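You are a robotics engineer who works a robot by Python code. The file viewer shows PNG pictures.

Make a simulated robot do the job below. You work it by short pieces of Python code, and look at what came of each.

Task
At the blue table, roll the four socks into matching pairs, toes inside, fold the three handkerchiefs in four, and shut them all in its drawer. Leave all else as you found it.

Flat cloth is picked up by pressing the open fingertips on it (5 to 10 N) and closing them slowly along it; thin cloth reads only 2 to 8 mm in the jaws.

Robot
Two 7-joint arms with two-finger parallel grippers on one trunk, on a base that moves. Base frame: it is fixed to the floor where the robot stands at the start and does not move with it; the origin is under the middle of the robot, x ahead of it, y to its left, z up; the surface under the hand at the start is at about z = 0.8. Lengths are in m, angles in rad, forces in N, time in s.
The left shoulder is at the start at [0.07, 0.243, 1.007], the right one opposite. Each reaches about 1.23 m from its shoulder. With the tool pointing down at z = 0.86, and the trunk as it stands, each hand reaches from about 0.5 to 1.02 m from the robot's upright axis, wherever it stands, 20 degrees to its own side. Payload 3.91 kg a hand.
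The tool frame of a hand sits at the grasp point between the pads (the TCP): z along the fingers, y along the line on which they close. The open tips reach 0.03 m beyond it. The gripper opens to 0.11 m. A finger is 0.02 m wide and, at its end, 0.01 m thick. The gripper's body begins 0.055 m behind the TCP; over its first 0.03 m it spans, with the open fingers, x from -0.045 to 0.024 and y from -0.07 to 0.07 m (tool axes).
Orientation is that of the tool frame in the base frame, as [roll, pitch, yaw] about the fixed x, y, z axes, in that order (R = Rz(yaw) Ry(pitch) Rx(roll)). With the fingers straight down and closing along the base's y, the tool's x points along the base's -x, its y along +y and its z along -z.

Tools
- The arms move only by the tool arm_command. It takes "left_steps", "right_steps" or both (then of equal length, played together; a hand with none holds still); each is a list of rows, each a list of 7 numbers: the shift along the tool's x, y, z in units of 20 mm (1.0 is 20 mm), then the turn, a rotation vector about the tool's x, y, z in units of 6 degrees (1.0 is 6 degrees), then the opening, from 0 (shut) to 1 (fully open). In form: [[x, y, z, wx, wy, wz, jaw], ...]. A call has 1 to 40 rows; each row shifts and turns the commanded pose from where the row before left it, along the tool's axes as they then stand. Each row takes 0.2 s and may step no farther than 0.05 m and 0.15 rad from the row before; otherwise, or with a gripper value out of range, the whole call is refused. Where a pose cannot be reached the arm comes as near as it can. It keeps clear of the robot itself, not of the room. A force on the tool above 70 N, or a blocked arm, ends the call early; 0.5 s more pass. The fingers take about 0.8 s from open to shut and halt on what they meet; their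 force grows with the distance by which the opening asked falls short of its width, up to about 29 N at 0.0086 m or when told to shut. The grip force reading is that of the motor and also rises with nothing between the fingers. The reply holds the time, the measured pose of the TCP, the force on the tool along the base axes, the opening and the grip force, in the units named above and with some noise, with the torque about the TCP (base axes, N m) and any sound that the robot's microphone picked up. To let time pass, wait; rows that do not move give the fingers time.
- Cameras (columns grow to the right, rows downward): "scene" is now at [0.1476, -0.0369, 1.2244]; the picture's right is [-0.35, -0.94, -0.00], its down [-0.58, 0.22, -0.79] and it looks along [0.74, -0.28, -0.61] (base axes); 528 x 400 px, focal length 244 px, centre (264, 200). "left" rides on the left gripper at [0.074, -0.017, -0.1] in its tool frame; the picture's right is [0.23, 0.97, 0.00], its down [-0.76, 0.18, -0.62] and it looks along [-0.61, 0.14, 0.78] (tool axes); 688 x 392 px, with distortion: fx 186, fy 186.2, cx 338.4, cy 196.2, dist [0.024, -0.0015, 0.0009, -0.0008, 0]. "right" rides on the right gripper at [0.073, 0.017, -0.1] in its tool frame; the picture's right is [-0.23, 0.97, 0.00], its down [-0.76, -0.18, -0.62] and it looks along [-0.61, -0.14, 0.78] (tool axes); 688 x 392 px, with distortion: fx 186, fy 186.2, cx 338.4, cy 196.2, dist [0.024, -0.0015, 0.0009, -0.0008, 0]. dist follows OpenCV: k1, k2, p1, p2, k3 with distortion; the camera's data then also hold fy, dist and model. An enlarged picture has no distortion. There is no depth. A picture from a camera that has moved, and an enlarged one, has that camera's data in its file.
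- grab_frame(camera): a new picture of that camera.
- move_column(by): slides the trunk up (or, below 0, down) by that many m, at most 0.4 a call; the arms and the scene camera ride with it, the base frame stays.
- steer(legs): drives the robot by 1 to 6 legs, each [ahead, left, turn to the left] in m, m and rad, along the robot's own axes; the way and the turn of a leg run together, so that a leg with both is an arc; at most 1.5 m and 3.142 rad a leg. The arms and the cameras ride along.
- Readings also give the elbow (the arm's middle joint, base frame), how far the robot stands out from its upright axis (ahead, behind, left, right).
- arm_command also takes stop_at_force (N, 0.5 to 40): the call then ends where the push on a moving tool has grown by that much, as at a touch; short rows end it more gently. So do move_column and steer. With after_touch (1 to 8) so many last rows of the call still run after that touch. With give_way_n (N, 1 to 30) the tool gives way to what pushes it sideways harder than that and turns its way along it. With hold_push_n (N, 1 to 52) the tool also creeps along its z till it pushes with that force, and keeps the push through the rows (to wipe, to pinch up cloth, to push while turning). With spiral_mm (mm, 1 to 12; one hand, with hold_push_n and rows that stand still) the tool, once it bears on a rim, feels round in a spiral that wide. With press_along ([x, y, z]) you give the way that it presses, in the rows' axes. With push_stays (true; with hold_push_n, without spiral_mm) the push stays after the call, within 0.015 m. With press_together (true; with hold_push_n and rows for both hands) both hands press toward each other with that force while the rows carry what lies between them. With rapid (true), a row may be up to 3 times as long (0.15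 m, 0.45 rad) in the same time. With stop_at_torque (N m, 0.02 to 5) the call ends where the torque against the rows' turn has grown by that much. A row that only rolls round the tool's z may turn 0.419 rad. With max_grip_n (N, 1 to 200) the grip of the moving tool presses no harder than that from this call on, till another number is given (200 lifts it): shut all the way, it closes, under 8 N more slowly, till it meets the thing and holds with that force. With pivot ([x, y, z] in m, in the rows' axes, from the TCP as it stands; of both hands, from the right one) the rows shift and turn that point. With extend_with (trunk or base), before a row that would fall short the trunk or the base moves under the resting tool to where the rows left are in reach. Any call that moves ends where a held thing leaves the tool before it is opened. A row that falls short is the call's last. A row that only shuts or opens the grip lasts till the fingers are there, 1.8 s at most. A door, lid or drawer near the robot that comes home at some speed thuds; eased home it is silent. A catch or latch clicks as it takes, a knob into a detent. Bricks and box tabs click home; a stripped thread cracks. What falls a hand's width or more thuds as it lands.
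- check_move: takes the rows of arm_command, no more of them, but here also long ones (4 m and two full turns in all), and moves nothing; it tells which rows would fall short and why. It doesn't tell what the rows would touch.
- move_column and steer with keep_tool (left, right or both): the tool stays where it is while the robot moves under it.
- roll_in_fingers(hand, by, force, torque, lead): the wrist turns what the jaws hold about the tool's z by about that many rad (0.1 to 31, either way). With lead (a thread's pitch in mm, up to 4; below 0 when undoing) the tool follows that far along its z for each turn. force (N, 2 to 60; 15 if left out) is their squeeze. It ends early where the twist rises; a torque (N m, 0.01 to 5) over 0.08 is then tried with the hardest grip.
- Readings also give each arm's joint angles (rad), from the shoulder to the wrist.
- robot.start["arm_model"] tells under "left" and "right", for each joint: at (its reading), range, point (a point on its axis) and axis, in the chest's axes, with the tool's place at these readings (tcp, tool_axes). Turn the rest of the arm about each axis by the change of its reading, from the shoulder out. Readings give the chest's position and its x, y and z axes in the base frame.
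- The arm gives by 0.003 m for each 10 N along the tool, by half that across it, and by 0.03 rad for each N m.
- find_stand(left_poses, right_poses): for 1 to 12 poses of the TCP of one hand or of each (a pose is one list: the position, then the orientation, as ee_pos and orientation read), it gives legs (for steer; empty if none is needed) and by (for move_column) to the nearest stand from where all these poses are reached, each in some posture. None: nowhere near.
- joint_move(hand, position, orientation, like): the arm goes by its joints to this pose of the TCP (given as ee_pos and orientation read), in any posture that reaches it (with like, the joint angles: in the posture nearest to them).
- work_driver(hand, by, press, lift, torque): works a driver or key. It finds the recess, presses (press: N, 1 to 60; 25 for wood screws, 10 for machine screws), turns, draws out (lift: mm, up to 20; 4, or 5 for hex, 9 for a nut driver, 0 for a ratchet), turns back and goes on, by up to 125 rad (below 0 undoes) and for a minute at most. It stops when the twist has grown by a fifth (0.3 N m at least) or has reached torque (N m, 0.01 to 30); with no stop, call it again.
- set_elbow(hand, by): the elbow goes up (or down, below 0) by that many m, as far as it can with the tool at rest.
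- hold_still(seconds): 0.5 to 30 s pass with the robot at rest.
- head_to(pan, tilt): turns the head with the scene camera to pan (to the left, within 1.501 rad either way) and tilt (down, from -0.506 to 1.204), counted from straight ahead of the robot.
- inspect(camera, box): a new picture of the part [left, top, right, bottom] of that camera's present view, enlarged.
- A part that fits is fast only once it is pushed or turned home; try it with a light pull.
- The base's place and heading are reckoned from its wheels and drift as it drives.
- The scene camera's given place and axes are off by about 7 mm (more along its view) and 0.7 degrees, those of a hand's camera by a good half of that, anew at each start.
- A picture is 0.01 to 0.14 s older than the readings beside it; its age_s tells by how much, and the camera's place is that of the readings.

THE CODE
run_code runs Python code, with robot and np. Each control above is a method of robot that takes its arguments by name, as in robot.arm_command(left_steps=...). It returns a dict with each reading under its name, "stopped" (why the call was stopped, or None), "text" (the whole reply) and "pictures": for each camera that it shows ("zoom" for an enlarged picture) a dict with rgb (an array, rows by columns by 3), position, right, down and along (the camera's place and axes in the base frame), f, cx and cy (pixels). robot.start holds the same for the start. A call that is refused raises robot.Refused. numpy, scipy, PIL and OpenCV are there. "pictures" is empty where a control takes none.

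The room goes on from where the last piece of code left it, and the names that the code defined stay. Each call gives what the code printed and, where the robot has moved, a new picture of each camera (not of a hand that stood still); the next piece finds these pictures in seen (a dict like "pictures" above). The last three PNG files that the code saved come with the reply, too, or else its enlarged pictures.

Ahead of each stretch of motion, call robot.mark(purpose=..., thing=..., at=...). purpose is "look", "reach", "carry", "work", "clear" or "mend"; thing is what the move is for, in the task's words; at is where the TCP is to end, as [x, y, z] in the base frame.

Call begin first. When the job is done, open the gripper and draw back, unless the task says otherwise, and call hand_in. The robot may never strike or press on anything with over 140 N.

Request:
begin()

```text
The code runs in /workdir/runs/start0.
t: 0.0
left_ee_pos: [0.8301, 0.0488, 0.8667]
left_orientation: [3.14, -0.002, -3.14]
left_force: [0.0, 0.0, 0.0]
left_moment: [0.0, 0.0, 0.0]
left_grip_width: 0.1101
left_grasp_force: 0.2
left_joint angles: [1.546, 0.51, -1.429, 1.604, 1.548, -1.695, 1.091]
left_elbow: [0.56, 0.474, 1.0]
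right_ee_pos: [0.6044, -0.6496, 0.8616]
right_orientation: [3.142, -0.002, -3.14]
right_force: [0.0, 0.0, 0.0]
right_moment: [0.0, 0.0, 0.0]
right_grip_width: 0.1101
right_grasp_force: 0.0
right_joint angles: [0.38, 1.499, -0.229, 1.902, 1.553, -1.733, 0.351]
right_elbow: [0.121, -0.781, 0.977]
trunk travel left (down, up): [-0.452, 0.488]
robot x, y, heading: [0.0005, -0.0003, -0.0]
stands out: [0.89, 0.27, 0.56, 0.86]
chest position: [0.0085, -0.0035, 1.0067]
chest axes: [[1.0, 0.0002, -0.0085], [-0.0002, 1.0, 0.0035], [0.0085, -0.0035, 1.0]]
head pan, tilt: [-0.358, 0.653]
at 0 s; pictures: scene, right, left
```

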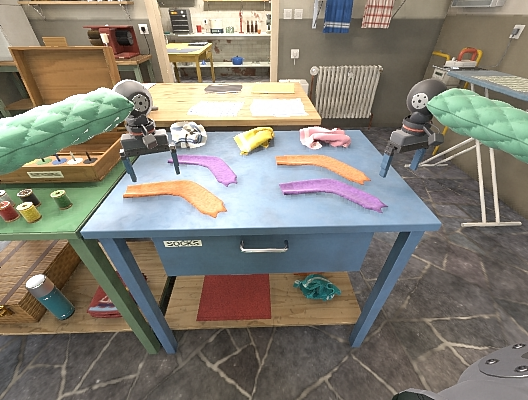

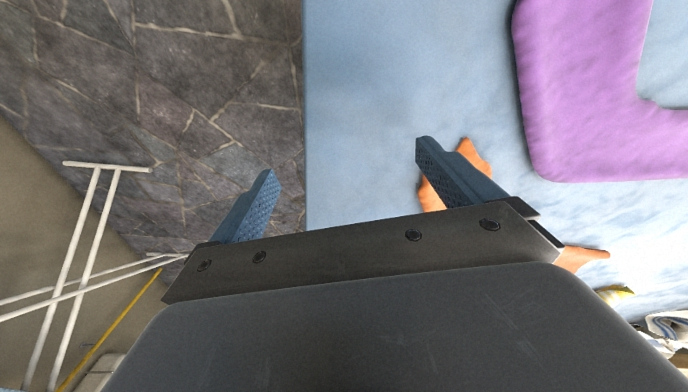

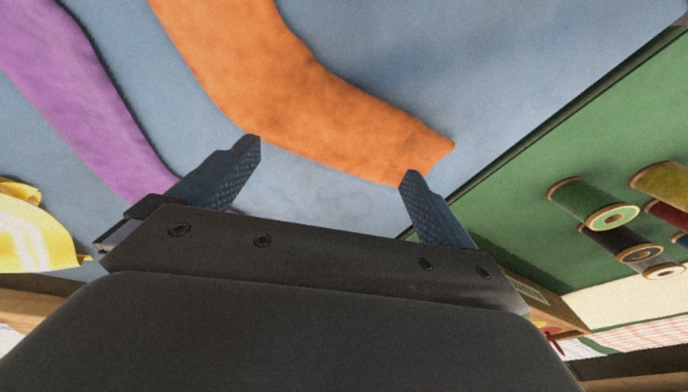

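```python
import numpy as np, cv2
from PIL import Image
print(robot.start.keys())
print({k:(v if k!='rgb' else v.shape) for k,v in robot.start['pictures']['scene'].items()})
print(robot.start['arm_model'])
r=robot.inspect(camera='scene', box=[100,100,280,240])
r2=robot.inspect(camera='scene', box=[240,100,420,240])
r3=robot.inspect(camera='scene', box=[140,210,400,340])
print({k:(v if k!='rgb' else v.shape) for k,v in r['pictures']['zoom'].items()})
```

```text
dict_keys(['stopped', 'text', 't', 'left_ee_pos', 'left_orientation', 'left_force', 'left_moment', 'left_grip_width', 'left_grasp_force', 'left_joint angles', 'left_elbow', 'right_ee_pos', 'right_orientation', 'right_force', 'right_moment', 'right_grip_width', 'right_grasp_force', 'right_joint angles', 'right_elbow', 'trunk travel left (down, up)', 'robot x, y, heading', 'stands out', 'chest position', 'chest axes', 'head pan, tilt', 'pictures', 'arm_model'])
{'position': array([ 0.1476, -0.0369,  1.2244]), 'right': array([-3.503e-01, -9.366e-01, -3.000e-04]), 'down': array([-0.5759,  0.2157, -0.7886]), 'along': array([ 0.7387, -0.2761, -0.6149]), 'f': 243.9, 'cx': 264.0, 'cy': 200.0, 'age_s': 0.082, 'rgb': (400, 528, 3)}
{'left': {'at': [1.54549, 0.50964, -1.42925, 1.60361, 1.54741, -1.69506, 1.09118], 'range': [[-1.15192, 2.96706], [-0.40143, 2.56563], [-2.56563, 2.56563], [0.03491, 2.51327], [-2.86234, 2.86234], [-2.00713, 2.00713], [-3.00197, 3.00197]], 'point': [[0.0614, 0.1594, 0.0007], [0.0614, 0.246, 0.0004], [0.203, 0.3252, -0.0023], [0.5515, 0.4778, -0.0034], [0.6573, 0.3544, 0.018], [0.8122, 0.0559, 0.0643], [0.8131, 0.0556, 0.0093]], 'axis': [[0.0, -1.0, 0.0035], [0.0168, 0.0035, 0.9999], [-0.8728, -0.4878, 0.0164], [0.0522, -0.1267, -0.9906], [-0.4563, 0.8793, -0.1365], [-0.8868, -0.462, -0.0113], [-0.0158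, 0.006, 0.9999]], 'slides': [False, False, False, False, False, False, False], 'tcp': [0.8152, 0.0548, -0.1257], 'tool_axes': [[-0.9999, -0.0007, -0.0158], [-0.0006, 1.0, -0.006], [0.0158, -0.006, -0.9999]]}, 'right': {'at': [0.38066, 1.49976, -0.22811, 1.90328, 1.55299, -1.73276, 0.35046], 'range': [[-1.15192, 2.96706], [-0.40143, 2.56563], [-2.56563, 2.56563], [0.03491, 2.51327], [-2.86234, 2.86234], [-2.00713, 2.00713], [-3.00197, 3.00197]], 'point': [[0.0614, -0.1523, 0.0018], [0.0614, -0.239, 0.0021], [0.0658, -0.4008, -0.008], [0.1126, -0.7779, -0.0256], [0.2731, -0.7582, 0.0017], [0.5868, -0.6423, 0.0602], [0.5876, -0.6427, 0.0053]], 'axis': [[0.0, -1.0, 0.0035], [-0.9252, -0.0013, -0.3795], [0.0269, -0.9977, -0.0622], [-0.1595, -0.0657, 0.985], [0.924, 0.3413, 0.1723], [0.3446, -0.9387, 0.0113], [0.0145, -0.0067, -0.9999]], 'slides': [False, False, False, False, False, False, False], 'tcp': [0.5895, -0.6436, -0.1297], 'tool_axes': [[-0.9999, -0.0014, -0.0145], [-0.0013, 1.0, -0.0067], [0.0145, -0.0067, -0.9999]]}}
{'position': array([ 0.1476, -0.0369,  1.2244]), 'right': array([-3.503e-01, -9.366e-01, -3.000e-04]), 'down': array([-0.5759,  0.2157, -0.7886]), 'along': array([ 0.7387, -0.2761, -0.6149]), 'f': 696.7, 'cx': 475.4, 'cy': 285.7, 'age_s': 0.082, 'rgb': (400, 528, 3)}
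at 0 s; pictures: 002_zoom.png, 003_zoom.png, 004_zoom.png
```

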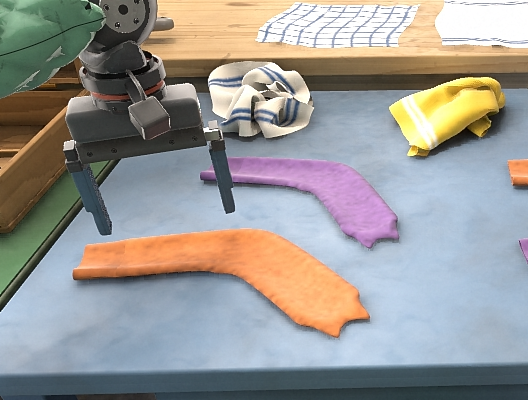

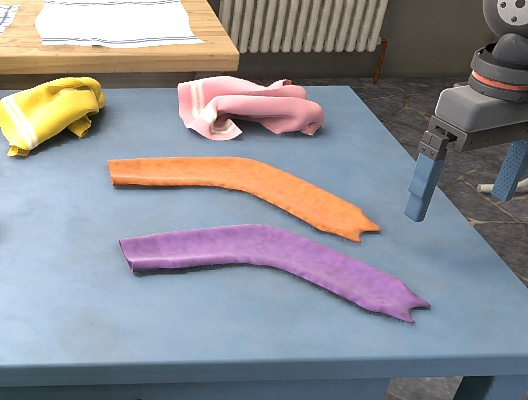

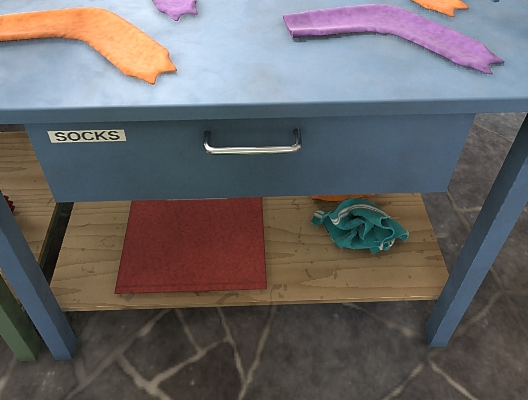

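```python
import time
from scipy.spatial.transform import Rotation as Rot
def ray(p,u,v):
    if 'dist' in p and p.get('dist') is not None:
        K=np.array([[p['f'],0,p['cx']],[0,p.get('fy',p['f']),p['cy']],[0,0,1]])
        xy=cv2.undistortPoints(np.array([[[u,v]]],float),K,np.array(p['dist'],float))[0,0]
    else:
        xy=((u-p['cx'])/p['f'],(v-p['cy'])/p['f'])
    d=np.array(p['along'])+xy[0]*np.array(p['right'])+xy[1]*np.array(p['down'])
    return d/np.linalg.norm(d)
def onz(p,u,v,z):
    d=ray(p,u,v); o=np.array(p['position']); return o+d*(z-o[2])/d[2]
def proj(p,P):
    P=np.asarray(P,float); q=P-np.array(p['position'])
    x=q@np.array(p['right']); y=q@np.array(p['down']); z=q@np.array(p['along'])
    z=np.where(z<1e-3,1e-3,z)
    x=x/z;y=y/z
    if p.get('dist') is not None:
        k1,k2,p1,p2,k3=p['dist']; r2=x*x+y*y
        r2c=np.minimum(r2,9)
        s=1+k1*r2c+k2*r2c**2+k3*r2c**3
        x,y=x*s+2*p1*x*y+p2*(r2+2*x*x), y*s+p1*(r2+2*y*y)+2*p2*x*y
    return np.stack([p['cx']+p['f']*x,p['cy']+p.get('fy',p['f'])*y],-1)
def tri(obs):
    A=np.zeros((3,3));b=np.zeros(3)
    for p,u,v in obs:
        d=ray(p,u,v);M=np.eye(3)-np.outer(d,d);A+=M;b+=M@np.array(p['position'])
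    X=np.linalg.solve(A,b)
    return X,[float(np.linalg.norm(np.cross(ray(p,u,v),X-np.array(p['position'])))) for p,u,v in obs]
def topdown(ps,xr,yr,z,res=0.001,grid=0.05,name=None):
    if isinstance(ps,dict): ps=[ps]
    xs=np.arange(xr[1],xr[0],-res); ys=np.arange(yr[1],yr[0],-res)
    X,Y=np.meshgrid(xs,ys,indexing='ij')
    P=np.stack([X,Y,np.full_like(X,z)],-1)
    out=np.zeros(X.shape+(3,),np.uint8)
    for p in ps:
        uv=proj(p,P).astype(np.float32)
        im=cv2.remap(np.ascontiguousarray(p['rgb']),uv[...,0],uv[...,1],cv2.INTER_CUBIC)
        h,w=p['rgb'].shape[:2]
        m=(uv[...,0]>1)&(uv[...,0]<w-2)&(uv[...,1]>1)&(uv[...,1]<h-2)
        out[m]=im[m]
    raw=out.copy()
    if grid:
        o2=out.copy()
        for x in np.arange(np.ceil(xr[0]/grid)*grid,xr[1],grid):
            r_=int(round((xr[1]-x)/res)); cv2.line(o2,(0,r_),(out.shape[1],r_),(255,255,255),1)
        for y in np.arange(np.ceil(yr[0]/grid)*grid,yr[1],grid):
            c=int(round((yr[1]-y)/res)); cv2.line(o2,(c,0),(c,out.shape[0]),(255,255,255),1)
        out=cv2.addWeighted(out,0.75,o2,0.25,0)
        for x in np.arange(np.ceil(xr[0]/grid)*grid,xr[1],grid):
            r_=int(round((xr[1]-x)/res)); cv2.putText(out,'%.2f'%x,(0,r_-2),0,0.38,(255,255,0),1)
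        for y in np.arange(np.ceil(yr[0]/grid)*grid,yr[1],grid):
            c=int(round((yr[1]-y)/res)); cv2.putText(out,'%.2f'%y,(c-16,10),0,0.36,(255,255,0),1)
    if name: Image.fromarray(out).save(name)
    return raw
S0=robot.start['pictures']
zs=[S0['scene']]
for b in ([70,100,210,250],[170,100,310,250],[280,100,450,250],[140,115,240,190],[220,115,320,190],[290,115,390,190]):
    zs.append(robot.inspect(camera='scene',box=b)['pictures']['zoom'])
_=topdown(zs,(0.4,1.35),(-0.8,0.3),0.80,res=0.001,name='top.png')
print(S0['right'].keys())
```

```text
dict_keys(['position', 'right', 'down', 'along', 'f', 'cx', 'cy', 'fy', 'dist', 'model', 'age_s', 'rgb'])
at 0 s; pictures: top.png
```

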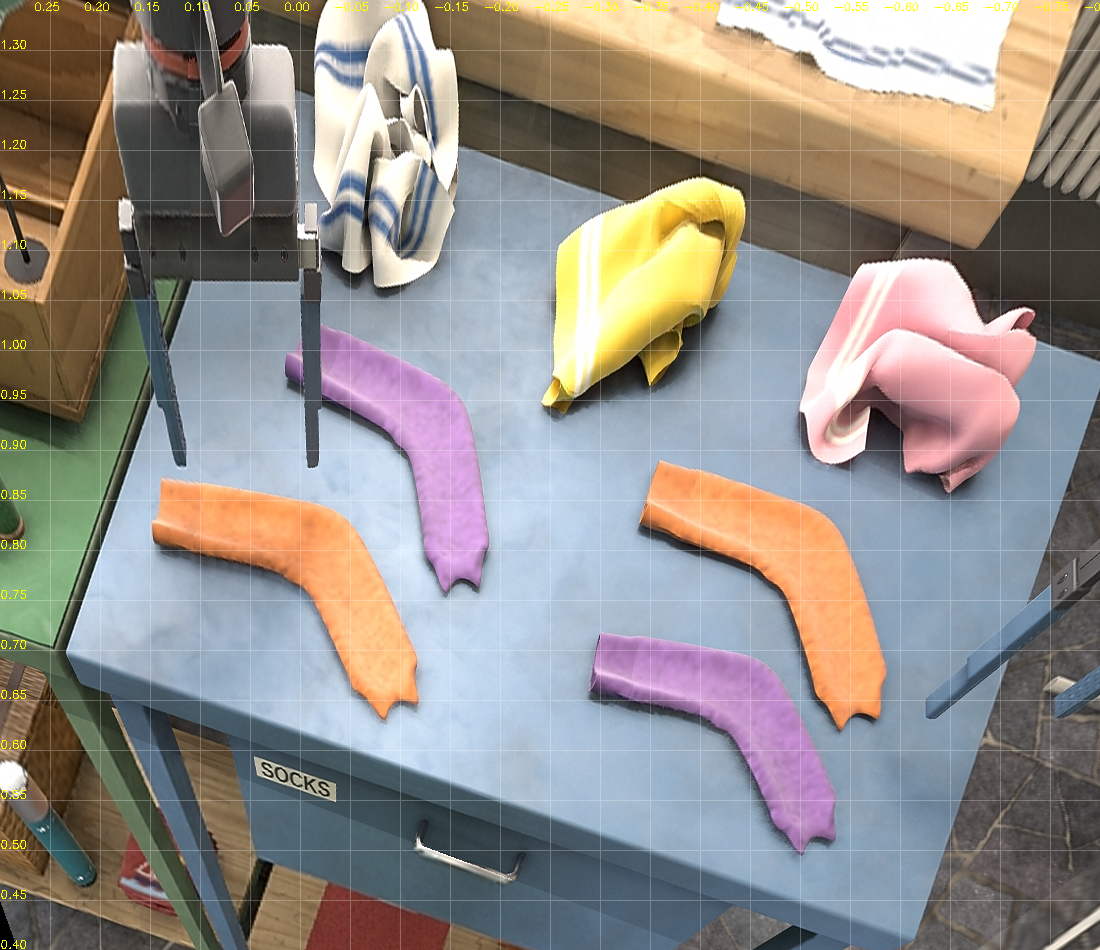

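```python
def zoom(cam,box,name=None,scale=1):
    p=robot.inspect(camera=cam,box=[int(b) for b in box])['pictures']['zoom']
    if name:
        im=Image.fromarray(p['rgb']); im.resize((int(im.width*scale),int(im.height*scale)),Image.LANCZOS).save(name)
    return p
def sheet(ps,name,cols=2,scale=1.0):
    ims=[p['rgb'] if isinstance(p,dict) else p for p in ps]
    h=max(i.shape[0] for i in ims); w=max(i.shape[1] for i in ims)
    rows=(len(ims)+cols-1)//cols
    out=np.zeros((rows*h,cols*w,3),np.uint8)
    for k,i in enumerate(ims):
        out[(k//cols)*h:(k//cols)*h+i.shape[0],(k%cols)*w:(k%cols)*w+i.shape[1]]=i
    im=Image.fromarray(out)
    if scale!=1: im=im.resize((int(im.width*scale),int(im.height*scale)),Image.LANCZOS)
    im.save(name)
A=[zoom('scene',b) for b in ([115,165,185,218],[175,175,245,228],[270,150,340,203],[330,165,400,218])]
sheet(A,'a.png',2,1.3)
B=[zoom('scene',b) for b in ([155,105,225,158],[220,110,290,163],[290,110,360,163],[230,225,300,278])]
sheet(B,'b.png',2,1.3)
C=[zoom('left',[340,80,500,200]),zoom('right',[400,100,688,280]),zoom('left',[0,0,300,280])]
sheet(C,'c.png',2,1.0)
```

```text
at 0 s; pictures: a.png, b.png, c.png
```

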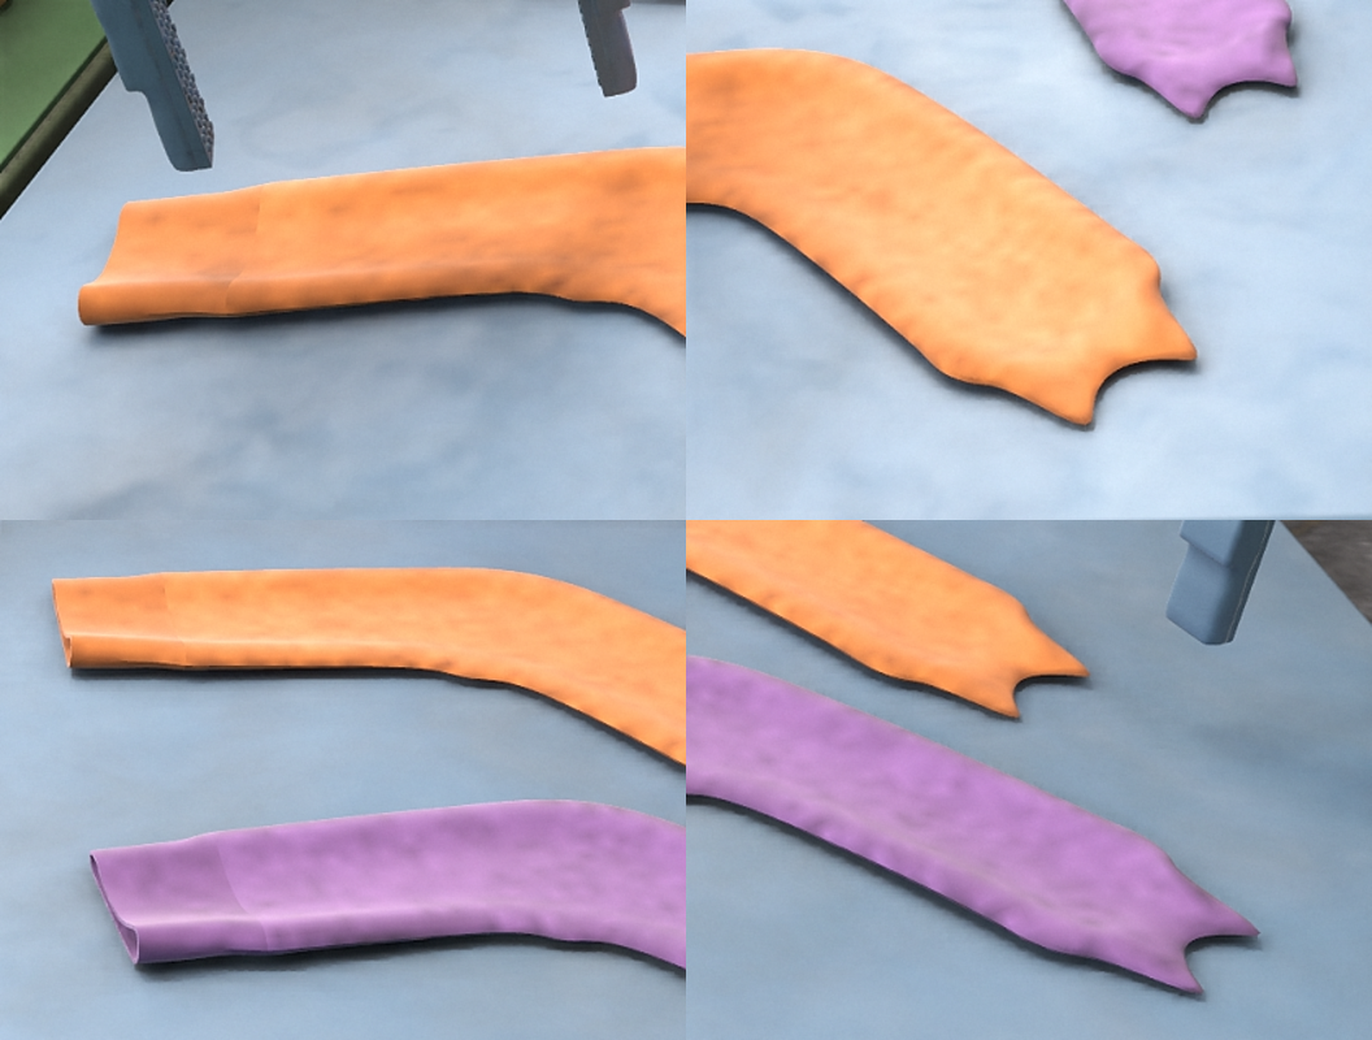

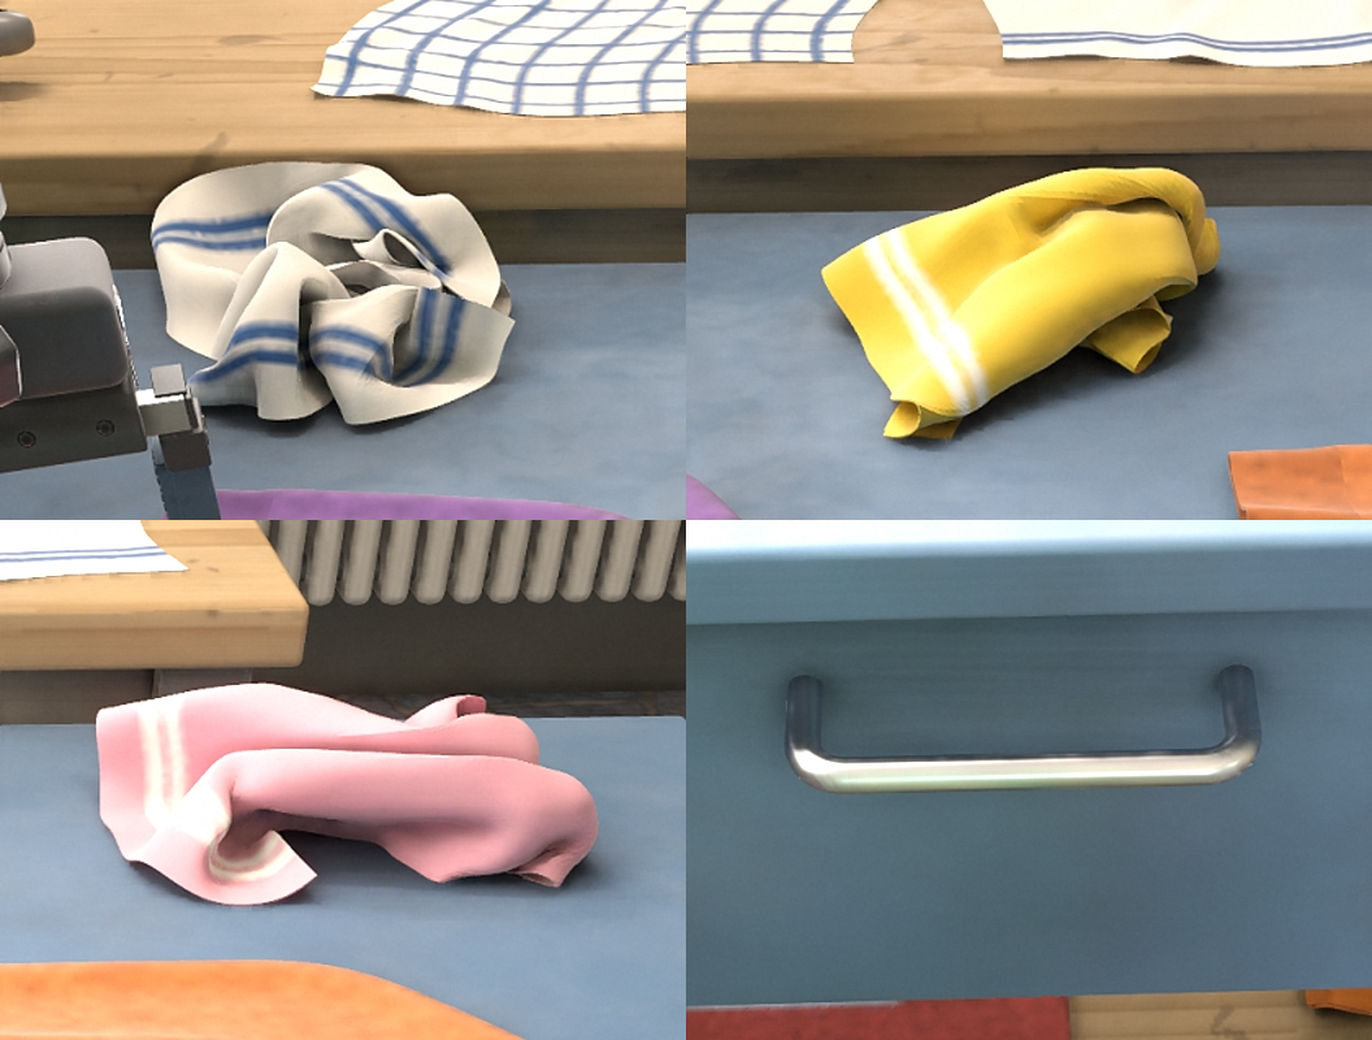

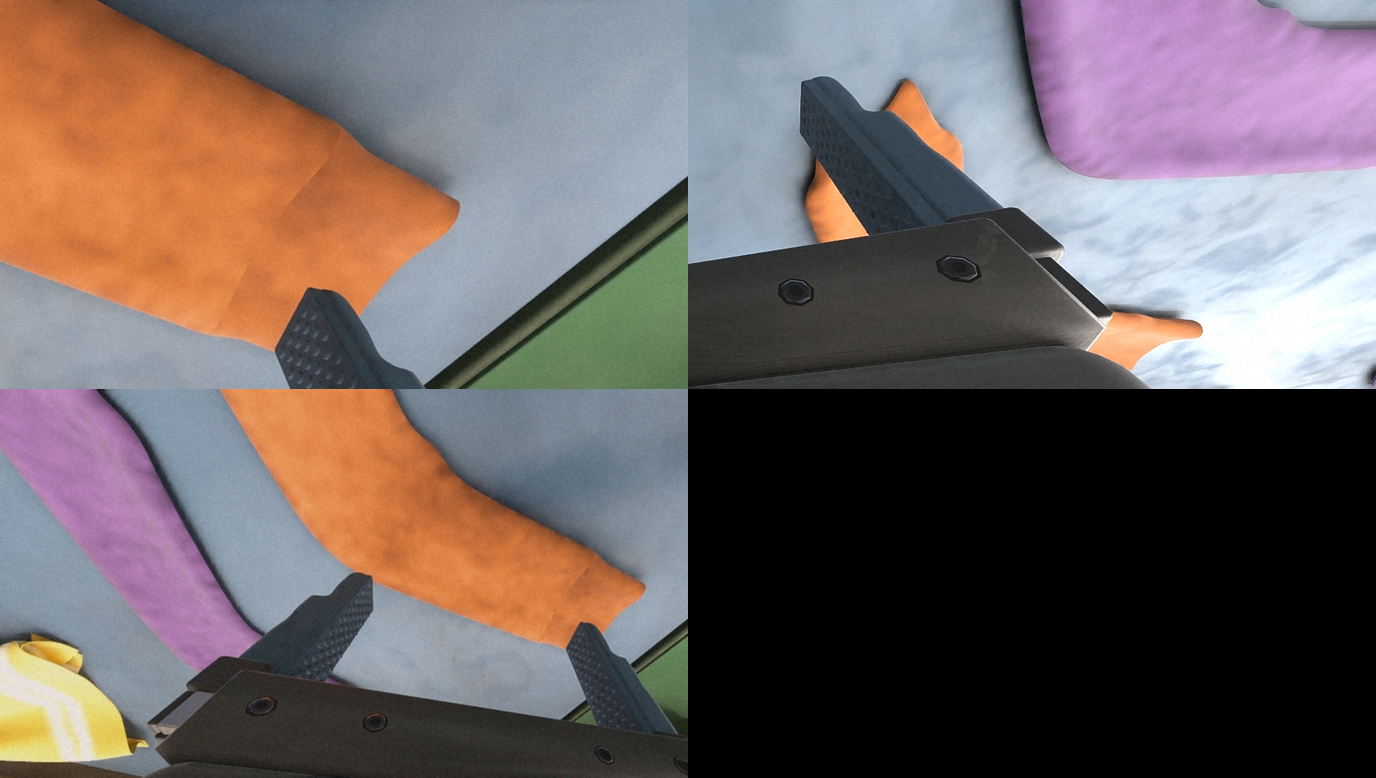

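```python
AM=robot.start['arm_model']
def rodr(a,t): return Rot.from_rotvec(np.asarray(a)*t).as_matrix()
def fk(h,q,full=False):
    m=AM[h]; R=np.eye(3); t=np.zeros(3); pts=[];axs=[]
    for i in range(7):
        a=np.array(m['axis'][i]); a/=np.linalg.norm(a); p=np.array(m['point'][i])
        pts.append(R@p+t); axs.append(R@a)
        Ri=rodr(a,q[i]-m['at'][i]); ti=p-Ri@p
        t=R@ti+t; R=R@Ri
    P=R@np.array(m['tcp'])+t; O=R@np.array(m['tool_axes']).T
    return (P,O,np.array(pts),np.array(axs)) if full else (P,O)
st=robot.start
def chest(s): return np.array(s['chest position']),np.array(s['chest axes']).T
cp,cR=chest(st)
for h in('left','right'):
    P,O=fk(h,st[h+'_joint angles']); print(h,cR@P+cp,st[h+'_ee_pos'],Rot.from_matrix(cR@O).as_euler('xyz'))
    P,O,pts,axs=fk(h,np.zeros(7),True); print(np.round(P,3),'\n',np.round(O,2),'\n',np.round(np.c_[pts,axs],3))
# table height from toe tip (scene zoom A[3] & right cam zoom C[1]) and cuff corner
X,e=tri([(A[3],(1087-686)/1.3,(674-520)/1.3),(C[1],1203-688,328)]);print('toe a',X,e)
X,e=tri([(A[3],(1018-686)/1.3,(716-520)/1.3),(C[1],907-688,80)]);print('toe b',X,e)
X,e=tri([(A[0],83/1.3,305/1.3),(C[0],458,205)]);print('cuff',X,e)
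for k in('left','right'):
    print(k,S0[k]['position'],S0[k]['right'],S0[k]['down'],S0[k]['along'])
_=topdown(S0['right'],(0.4,1.0),(-0.8,-0.2),0.80,name='tr.png')
_=topdown(S0['left'],(0.6,1.2),(-0.3,0.3),0.80,name='tl.png')
```

```text
left [0.82252347 0.05198929 0.87478302] [0.8301, 0.0488, 0.8667] [-3.13857987  0.00749012 -3.1410101 ]
[ 0.072  0.242 -1.23 ] 
 [[-1.   -0.    0.01]
 [-0.    1.   -0.  ]
 [-0.01 -0.   -1.  ]] 
 [[ 6.100e-02  1.590e-01  1.000e-03  0.000e+00 -1.000e+00  3.000e-03]
 [ 6.100e-02  2.460e-01  0.000e+00  1.000e+00  0.000e+00  9.000e-03]
 [ 6.300e-02  2.450e-01 -1.620e-01 -8.000e-03  4.000e-03  1.000e+00]
 [ 1.030e-01  2.440e-01 -5.400e-01  0.000e+00 -1.000e+00  4.000e-03]
 [ 6.700e-02  2.440e-01 -7.000e-01 -9.000e-03  4.000e-03  1.000e+00]
 [ 7.000e-02  2.420e-01 -1.040e+00  0.000e+00 -1.000e+00  3.000e-03]
 [ 7.100e-02  2.420e-01 -1.095e+00 -9.000e-03  4.000e-03  1.000e+00]]
right [ 0.59706703 -0.64684796  0.86862863] [0.6044, -0.6496, 0.8616] [-3.13920003  0.00413775 -3.14149464]
[ 0.072 -0.243 -1.228] 
 [[-1.    0.    0.01]
 [ 0.    1.   -0.  ]
 [-0.01 -0.   -1.  ]] 
 [[ 0.061 -0.152  0.002  0.    -1.     0.003]
 [ 0.061 -0.239  0.002 -1.    -0.    -0.009]
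 [ 0.063 -0.24  -0.16   0.009 -0.003 -1.   ]
 [ 0.103 -0.241 -0.538 -0.    -1.     0.003]
 [ 0.067 -0.241 -0.698  0.009 -0.003 -1.   ]
 [ 0.07  -0.243 -1.038  0.    -1.     0.003]
 [ 0.071 -0.243 -1.093  0.009 -0.003 -1.   ]]
toe a [ 0.60473823 -0.52652453  0.8779062 ] [0.04125816816832558, 0.041258168168325594]
toe b [ 0.61603318 -0.53753768  0.80269091] [0.0008173075609587064, 0.0008173075609587416]
cuff [0.79714946 0.1419142  0.81350354] [0.0011889280249707242, 0.001188928024970714]
left [0.7575 0.0314 0.9675] [-2.280e-01  9.736e-01  9.000e-04] [0.7626 0.1779 0.622 ] [ 0.6054  0.1425 -0.783 ]
right [ 0.5312 -0.6313  0.9621] [ 2.255e-01  9.742e-01 -5.000e-04] [ 0.7638 -0.1765  0.6209] [ 0.6047 -0.1404 -0.784 ]
at 0 s; pictures: tr.png, tl.png
```

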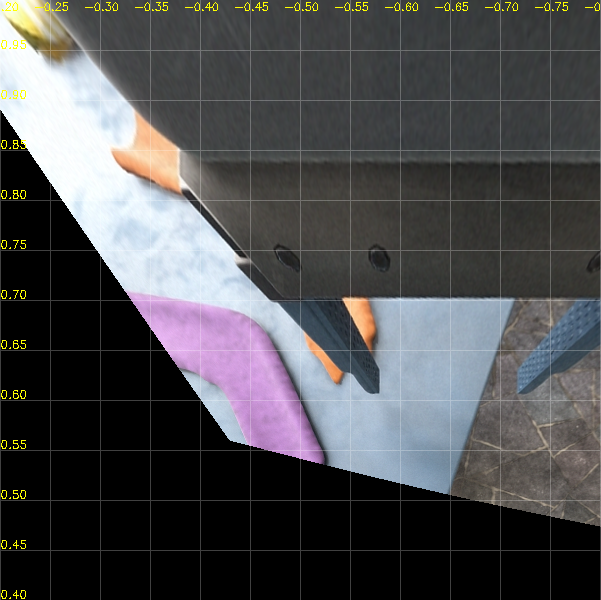

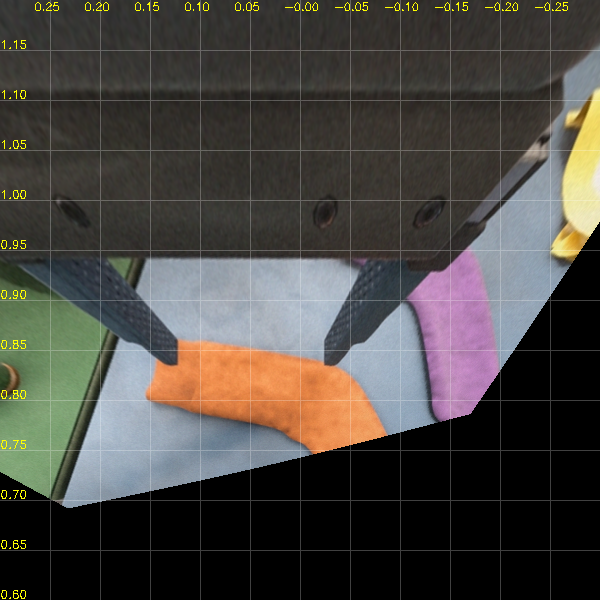

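```python
from scipy.interpolate import PchipInterpolator
TH=-0.325
RW=Rot.from_euler('z',TH).as_matrix()   # work frame W (u ahead, v left) -> base
def B_(p): return RW@np.asarray(p,float)
def W_(p): return RW.T@np.asarray(p,float)
def Wpic(p):
    q=dict(p)
    for k in('position','right','down','along'): q[k]=W_(p[k])
    return q
ST=dict(robot.start)
LOG=[]
def upd(r):
    for k,v in r.items():
        if k!='pictures': ST[k]=v
    return r
def pose(h): return W_(ST[h+'_ee_pos']), RW.T@Rot.from_euler('xyz',ST[h+'_orientation']).as_matrix()
def ori(z,x):
    z=np.asarray(z,float);z=z/np.linalg.norm(z);x=np.asarray(x,float);x=x-z*(x@z);x/=np.linalg.norm(x)
    return np.c_[x,np.cross(z,x),z]
def down(psi,lean=0,side=0):
    # psi: heading (deg) the camera looks to; lean: fingers tipped toward psi; side: about tool x
    a=np.radians(psi); R=ori([0,0,-1],[-np.cos(a),-np.sin(a),0])
    return R@Rot.from_euler('y',-np.radians(lean)).as_matrix()@Rot.from_euler('x',np.radians(side)).as_matrix()
def show(hs=('left','right')):
    for h in hs:
        p,R=pose(h)
        print(h,'p',np.round(p,4),'z',np.round(R[:,2],2),'x',np.round(R[:,0],2),'w',ST[h+'_grip_width'],'gf',ST[h+'_grasp_force'],'F',np.round(W_(ST[h+'_force']),1),'q',np.round(ST[h+'_joint angles'],2),'elb',np.round(W_(ST[h+'_elbow']),2))
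    print('t',ST['t'],'stopped',ST['stopped'])
def mark(purpose,thing,at): robot.mark(purpose=purpose,thing=thing,at=[float(round(x,4)) for x in B_(at)])
t0=time.time()
mark('reach','socks',[0.9,0.3,1.12])
r=upd(robot.move_column(by=0.25)); print(r['text'])
r=upd(robot.steer(legs=[[0.147,-0.028,-0.325]])); print(r['text'])
r=upd(robot.head_to(pan=0.0,tilt=0.80)); print(r['text'])
show(); print(time.time()-t0)
```

```text
t: 3.6
left_ee_pos: [0.8311, 0.0481, 1.1158]
left_orientation: [3.14, -0.002, 3.142]
left_force: [0.1, -0.3, 0.1]
left_moment: [0.03, 0.01, 0.0]
left_grip_width: 0.1101
left_grasp_force: 0.0
left_joint angles: [1.541, 0.511, -1.428, 1.607, 1.545, -1.696, 1.094]
left_elbow: [0.559, 0.475, 1.25]
right_ee_pos: [0.6059, -0.6493, 1.1102]
right_orientation: [3.14, -0.005, -3.14]
right_force: [-0.1, -0.5, 0.0]
right_moment: [0.07, -0.02, 0.0]
right_grip_width: 0.1101
right_grasp_force: 0.1
right_joint angles: [0.36, 1.501, -0.213, 1.908, 1.553, -1.728, 0.353]
right_elbow: [0.12, -0.781, 1.229]
trunk travel left (down, up): [-0.702, 0.238]
robot x, y, heading: [0.0005, -0.0003, -0.0]
stands out: [0.89, 0.27, 0.56, 0.87]
chest position: [0.0112, -0.0046, 1.2587]
chest axes: [[1.0, 0.0002, -0.0089], [-0.0002, 1.0, 0.0037], [0.0089, -0.0037, 1.0]]
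head pan, tilt: [-0.358, 0.653]
t: 6.2
left_ee_pos: [0.9409, -0.2751, 1.1164]
left_orientation: [3.14, -0.002, 2.812]
left_force: [-0.2, -0.1, -0.4]
left_moment: [0.02, -0.02, 0.0]
left_grip_width: 0.1101
left_grasp_force: 0.0
left_joint angles: [1.541, 0.511, -1.428, 1.609, 1.545, -1.696, 1.094]
left_elbow: [0.823, 0.217, 1.25]
right_ee_pos: [0.5013, -0.8615, 1.1114]
right_orientation: [3.14, -0.005, 2.813]
right_force: [0.1, -0.1, -0.2]
right_moment: [0.02, 0.01, 0.0]
right_grip_width: 0.1101
right_grasp_force: 0.0
right_joint angles: [0.358, 1.503, -0.211, 1.909, 1.557, -1.728, 0.354]
right_elbow: [-0.001, -0.829, 1.231]
trunk travel left (down, up): [-0.704, 0.236]
robot x, y, heading: [0.1392, -0.0517, -0.326]
stands out: [0.89, 0.27, 0.56, 0.87]
chest position: [0.1485, -0.0592, 1.2587]
chest axes: [[0.9459, -0.3243, -0.0089], [0.3244, 0.9459, 0.0038], [0.0072, -0.0065, 1.0]]
head pan, tilt: [-0.358, 0.653]
t: 7.5
left_ee_pos: [0.9408, -0.2748, 1.1166]
left_orientation: [3.14, -0.002, 2.812]
left_force: [-0.1, 0.0, -0.1]
left_moment: [0.0, -0.01, 0.0]
left_grip_width: 0.1101
left_grasp_force: 0.1
left_joint angles: [1.541, 0.511, -1.428, 1.609, 1.545, -1.696, 1.094]
left_elbow: [0.823, 0.217, 1.25]
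right_ee_pos: [0.5018, -0.8606, 1.1112]
right_orientation: [3.14, -0.005, 2.813]
right_force: [-0.4, -0.2, 0.3]
right_moment: [0.03, -0.06, -0.01]
right_grip_width: 0.1101
right_grasp_force: 0.0
right_joint angles: [0.361, 1.499, -0.213, 1.908, 1.553, -1.731, 0.354]
right_elbow: [-0.0, -0.829, 1.229]
trunk travel left (down, up): [-0.704, 0.236]
robot x, y, heading: [0.1392, -0.0516, -0.326]
stands out: [0.89, 0.27, 0.56, 0.87]
chest position: [0.1482, -0.0588, 1.2587]
chest axes: [[0.9459, -0.3242, -0.0086], [0.3242, 0.946, 0.0036], [0.007, -0.0062, 1.0]]
head pan, tilt: [0.0, 0.799]
left p [0.9793 0.04   1.1166] z [-0.  0. -1.] x [-1.  0.  0.] w 0.1101 gf 0.1 F [-0.1 -0.  -0.1] q [ 1.54  0.51 -1.43  1.61  1.54 -1.7   1.09] elb [0.71 0.47 1.25]
right p [ 0.7503 -0.6553  1.1112] z [-0.  0. -1.] x [-1.  0.  0.] w 0.1101 gf 0.0 F [-0.3 -0.3  0.3] q [ 0.36  1.5  -0.21  1.91  1.55 -1.73  0.35] elb [ 0.26 -0.79  1.23]
t 7.5 stopped None
13.952281475067139
at 7 s; pictures: scene, right, left
```

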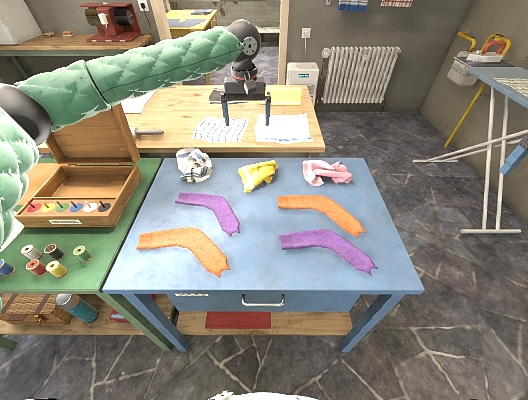

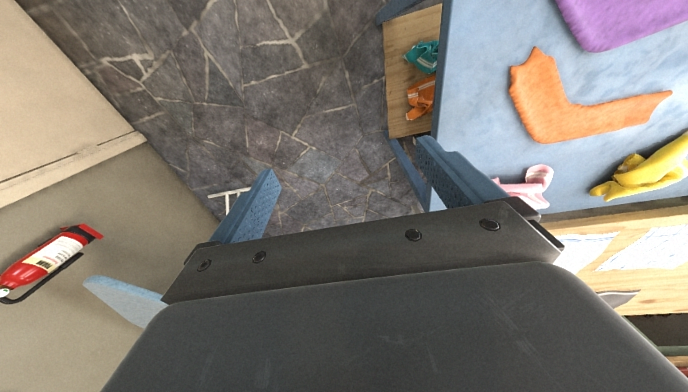

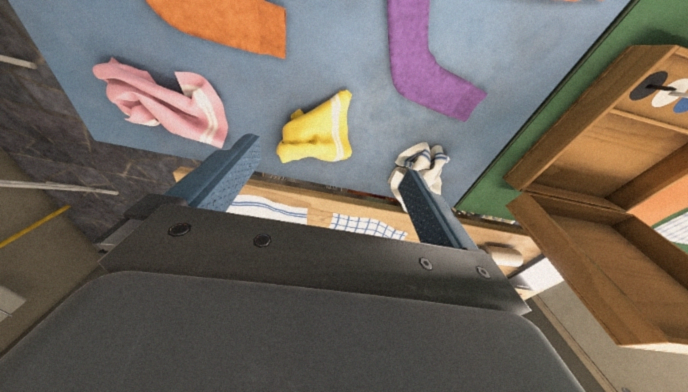

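```python
def grab(cam): return Wpic(robot.grab_frame(camera=cam)['pictures'][cam])
def Z(cam,box): return Wpic(robot.inspect(camera=cam,box=[int(round(b)) for b in box])['pictures']['zoom'])
def Zat(cam,P,half=0.1,full=None):
    p=full or grab(cam); uv=proj(p,np.array(P,float)); d=(np.array(P)-p['position'])@p['along']
    H,Wd=p['rgb'].shape[:2]
    hw=max(half*p['f']/max(d,0.03),Wd/12); hw=min(hw,Wd/2-1); hh=hw*H/Wd
    cx=np.clip(uv[0],hw,Wd-hw); cy=np.clip(uv[1],hh,H-hh)
    return Z(cam,[cx-hw,cy-hh,cx+hw,cy+hh])
def tablemap(name='top.png',ur=(0.55,1.25),vr=(-0.5,0.5),z=0.803,res=0.001,grid=0.05,n=(2,3)):
    s=grab('scene'); ps=[s]
    du=(ur[1]-ur[0])/n[0]; dv=(vr[1]-vr[0])/n[1]
    for i in range(n[0]):
        for j in range(n[1]):
            c=np.array([[ur[0]+(i+a)*du,vr[0]+(j+b)*dv,z] for a in(0,1) for b in(0,1)])
            uv=proj(s,c); lo=np.maximum(uv.min(0)-2,0); hi=np.minimum(uv.max(0)+2,[528,400])
            if (hi-lo).min()>4: ps.append(Z('scene',[lo[0],lo[1],hi[0],hi[1]]))
    return topdown(ps,ur,vr,z,res,grid,name),ps
M1,ps1=tablemap()
L1=grab('left');R1=grab('right')
a=topdown(L1,(0.55,1.25),(-0.5,0.5),0.803,name='tl.png')
b=topdown(R1,(0.55,1.25),(-0.5,0.5),0.803,name='tr.png')
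print(ps1[0]['position'])
```

```text
[ 0.29738223 -0.00975385  1.4635    ]
at 7 s; pictures: top.png, tl.png, tr.png
```

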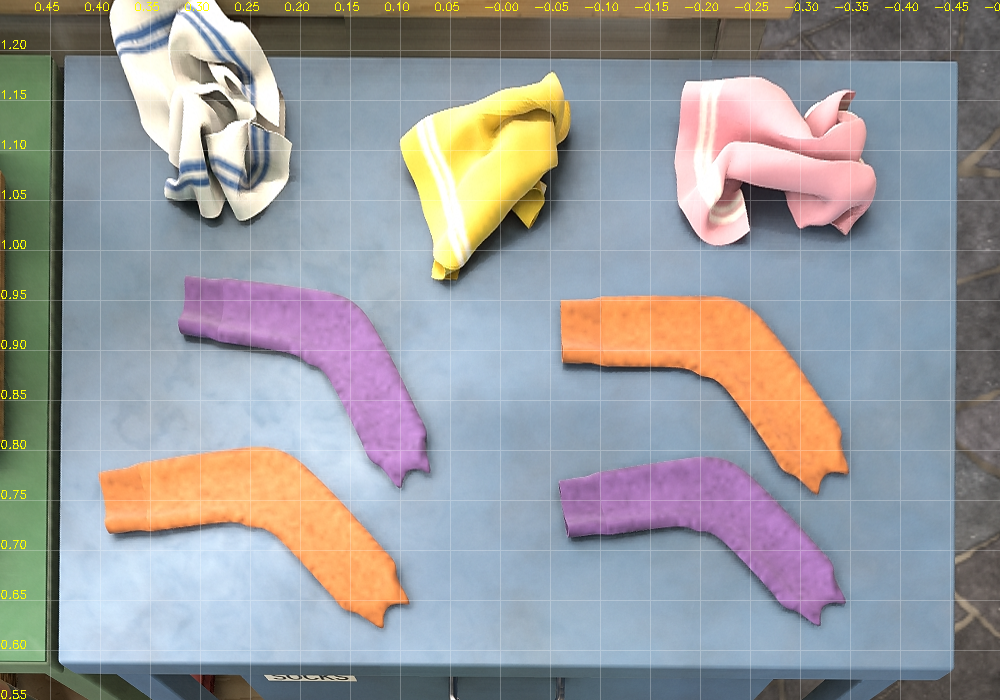

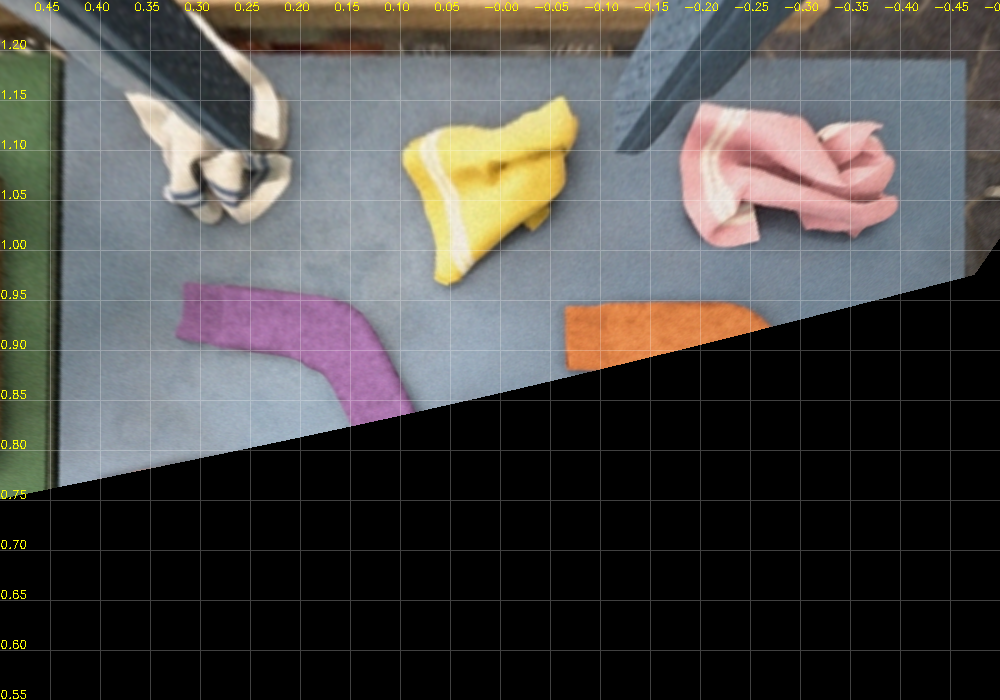

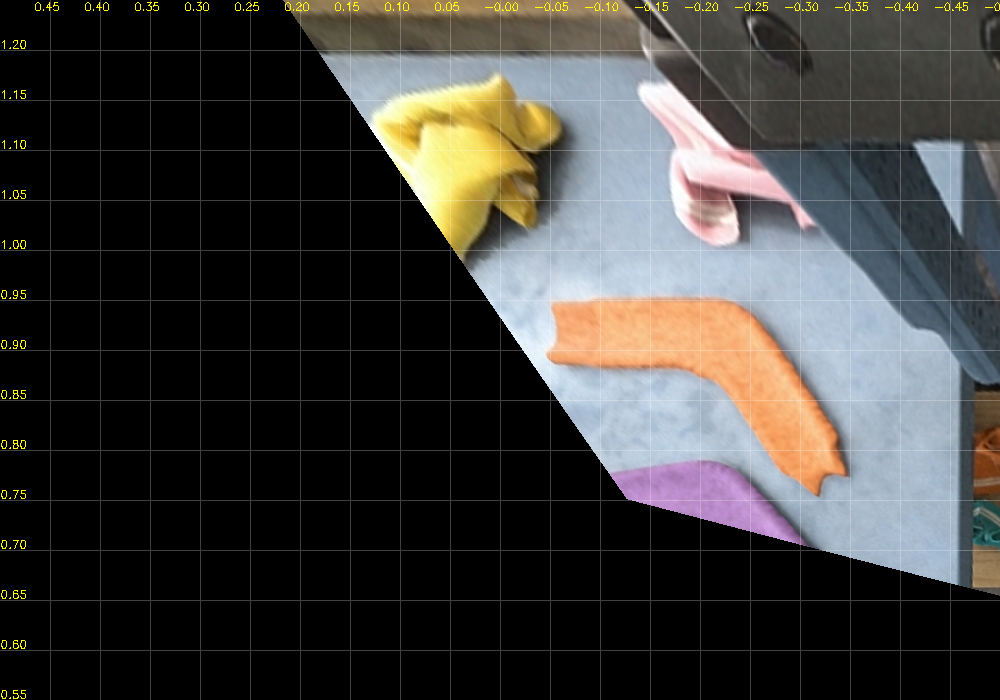

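```python
JAW={'left':1.0,'right':1.0}
def plan(keys,v=0.16,w=0.55,tmin=0.4,start=None):
    """keys: {hand:[(pos,R,jaw_m[,secs]),...]} same count per hand; None keeps the value. Returns rows per hand."""
    K={}
    for h,ks in keys.items():
        p,R=(start[h] if start else pose(h)); j=JAW[h]*0.11; L=[(p,R,j)]
        for k in ks:
            if k is None: L.append(L[-1]); continue
            p=L[-1][0] if k[0] is None else np.array(k[0],float)
            R=L[-1][1] if k[1] is None else k[1]
            j=L[-1][2] if k[2] is None else k[2]
            L.append((p,R,j))
        K[h]=L
    n=len(next(iter(K.values())))-1; T=[]
    for i in range(n):
        t=tmin; fixed=None
        for h,L in K.items():
            d=np.linalg.norm(L[i+1][0]-L[i][0]); a=np.linalg.norm(Rot.from_matrix(L[i][1].T@L[i+1][1]).as_rotvec())
            t=max(t,d/v,a/w)
            k=keys[h][i]
            if k is not None and len(k)>3: fixed=max(fixed or 0,k[3])
        T.append(fixed if fixed else t)
    scale=1.0
    while True:
        tt=np.r_[0,np.cumsum(T)]*scale; N=max(1,int(np.ceil(tt[-1]/0.2-1e-6))); ts=np.linspace(0,tt[-1],N+1)
        out={};ok=True
        for h,L in K.items():
            P=np.array([l[0] for l in L])
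            rv=[Rot.from_matrix(L[i][1].T@L[i+1][1]).as_rotvec() for i in range(n)]
            cum=np.r_[0,np.cumsum([np.linalg.norm(x) for x in rv])]
            Y=np.c_[P,cum]
            from scipy.interpolate import CubicHermiteSpline
            if n>1: D=PchipInterpolator(tt,Y).derivative()(tt)
            else: D=np.zeros_like(Y)
            D[0]=0.5*(Y[1]-Y[0])/(tt[1]-tt[0]); D[-1]=0.3*(Y[-1]-Y[-2])/(tt[-1]-tt[-2])
            S=CubicHermiteSpline(tt,Y,D)(ts); js=np.interp(ts,tt,[l[2] for l in L])
            rows=[];pp,RR=L[0][0],L[0][1]
            for m in range(1,N+1):
                i=min(np.searchsorted(tt,ts[m]-1e-9)-1,n-1); i=max(i,0)
                f=(S[m,3]-cum[i])/(cum[i+1]-cum[i]) if cum[i+1]-cum[i]>1e-9 else 1
                Rn=L[i][1]@Rot.from_rotvec(rv[i]*f).as_matrix()
                d=RR.T@(S[m,:3]-pp); ww=Rot.from_matrix(RR.T@Rn).as_rotvec()
                if np.linalg.norm(d)>0.0495 or np.linalg.norm(ww)>0.149: ok=False
                rows.append([float(x) for x in np.r_[d/0.02,np.degrees(ww)/6,np.clip(js[m]/0.11,0,1)]]); pp,RR=S[m,:3],Rn
            out[h]=rows
        if ok: return out
        scale*=1.04
def run(rows,**kw):
    n=len(next(iter(rows.values()))); r=None
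    for a in range(0,n,40):
        args={h+'_steps':rs[a:a+40] for h,rs in rows.items()}
        r=upd(robot.arm_command(**args,**kw)); LOG.append(r['text'])
        for h,rs in rows.items(): JAW[h]=rs[min(a+39,n-1)][6]
        extra=[l for l in r['text'].split('\n') if not l.startswith(('t:','left_','right_','trunk','robot x','stands','chest','head'))]
        if extra: print(extra)
        if r['stopped']: break
    return r
def check(rows):
    n=len(next(iter(rows.values())))
    r=robot.check_move(**{h+'_steps':rs[:40] for h,rs in rows.items()}); print(n,'rows;',r['text']); return r
def go(left=None,right=None,v=0.16,w=0.55,tmin=0.4,dry=False,**kw):
    keys={h:k for h,k in(('left',left),('right',right)) if k}
    rows=plan(keys,v,w,tmin)
    if dry: return check(rows)
    return run(rows,**kw)
ZT=0.80
mark('reach','purple sock',[0.934,0.278,ZT+0.033])
k=[([0.94,0.26,0.93],down(-6),0.06),([0.934,0.278,ZT+0.052],down(-6),0.05,0.8)]
go(left=k,dry=True)
go(left=k); show(['left'])
```

```text
14 rows; every row is in reach
["left joints allow a turn about the tool's z of: [3.665, -2.269]"]
left p [0.933  0.2786 0.8533] z [ 0.    0.01 -1.  ] x [-0.99  0.11 -0.  ] w 0.0502 gf 0.0 F [ 0.1 -0.3  0.2] q [ 1.26  0.88 -1.54  1.72  1.33 -1.39  0.76] elb [0.58 0.63 1.14]
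t 11.4 stopped None
at 11 s; pictures: scene, left
```

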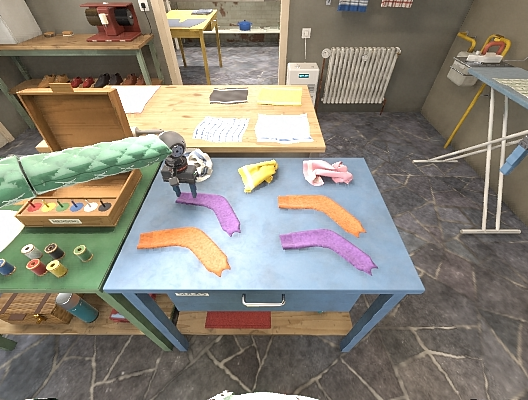

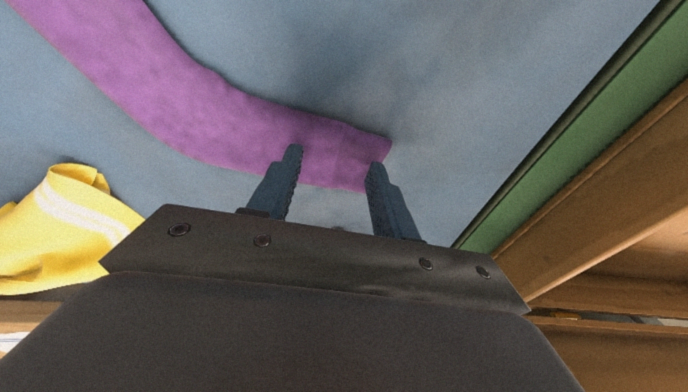

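```python
def touch(hs,dz=0.03,f=5,jaw=None):
    rows={}
    for h in hs:
        p,R=pose(h); d=R.T@np.array([0,0,-dz]); n=max(1,int(np.ceil(dz/0.004)))
        rows[h]=[[*(d/n/0.02),0,0,0,JAW[h]] for _ in range(n)]
    return run(rows,stop_at_force=f)
def pinch(hs,f=7,n=8,to=0.0):
    rows={h:[[0,0,0,0,0,0,JAW[h]]]+[[0,0,0,0,0,0,float(j)] for j in np.linspace(JAW[h],to/0.11,n+1)[1:]]+[[0,0,0,0,0,0,to/0.11]] for h in hs}
    return run(rows,hold_push_n=f)
mark('reach','purple sock',[0.934,0.278,ZT+0.033])
touch(['left'],0.03,4); show(['left'])
pinch(['left'],7,8); show(['left'])
p,R=pose('left')
sheet([Zat('scene',p+[0,0,-0.02],0.09),Zat('left',p+[0,0,-0.03],0.07)],'a.png',2)
```

```text
["left joints allow a turn about the tool's z of: [3.665, -2.269]", "stopped in row 8 (left hand): the force on the tool changed by as much as was asked; the commanded pose now lies on the row's line, as far along as the tool got"]
left p [0.9333 0.2785 0.8325] z [ 0.    0.01 -1.  ] x [-0.99  0.11  0.  ] w 0.0502 gf 0.0 F [-0.5  0.   2.2] q [ 1.23  0.87 -1.54  1.7   1.31 -1.37  0.75] elb [0.58 0.62 1.13]
t 13.4 stopped stopped in row 8 (left hand): the force on the tool changed by as much as was asked; the commanded pose now lies on the row's line, as far along as the tool got
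["left joints allow a turn about the tool's z of: [3.665, -2.269]"]
left p [0.9334 0.2788 0.8321] z [ 0.  0. -1.] x [-0.99  0.1  -0.  ] w 0.0038 gf 28.7 F [1.6 0.2 7.8] q [ 1.23  0.87 -1.54  1.7   1.31 -1.37  0.76] elb [0.58 0.63 1.13]
t 18.0 stopped None
at 18 s; pictures: scene, left, a.png
```

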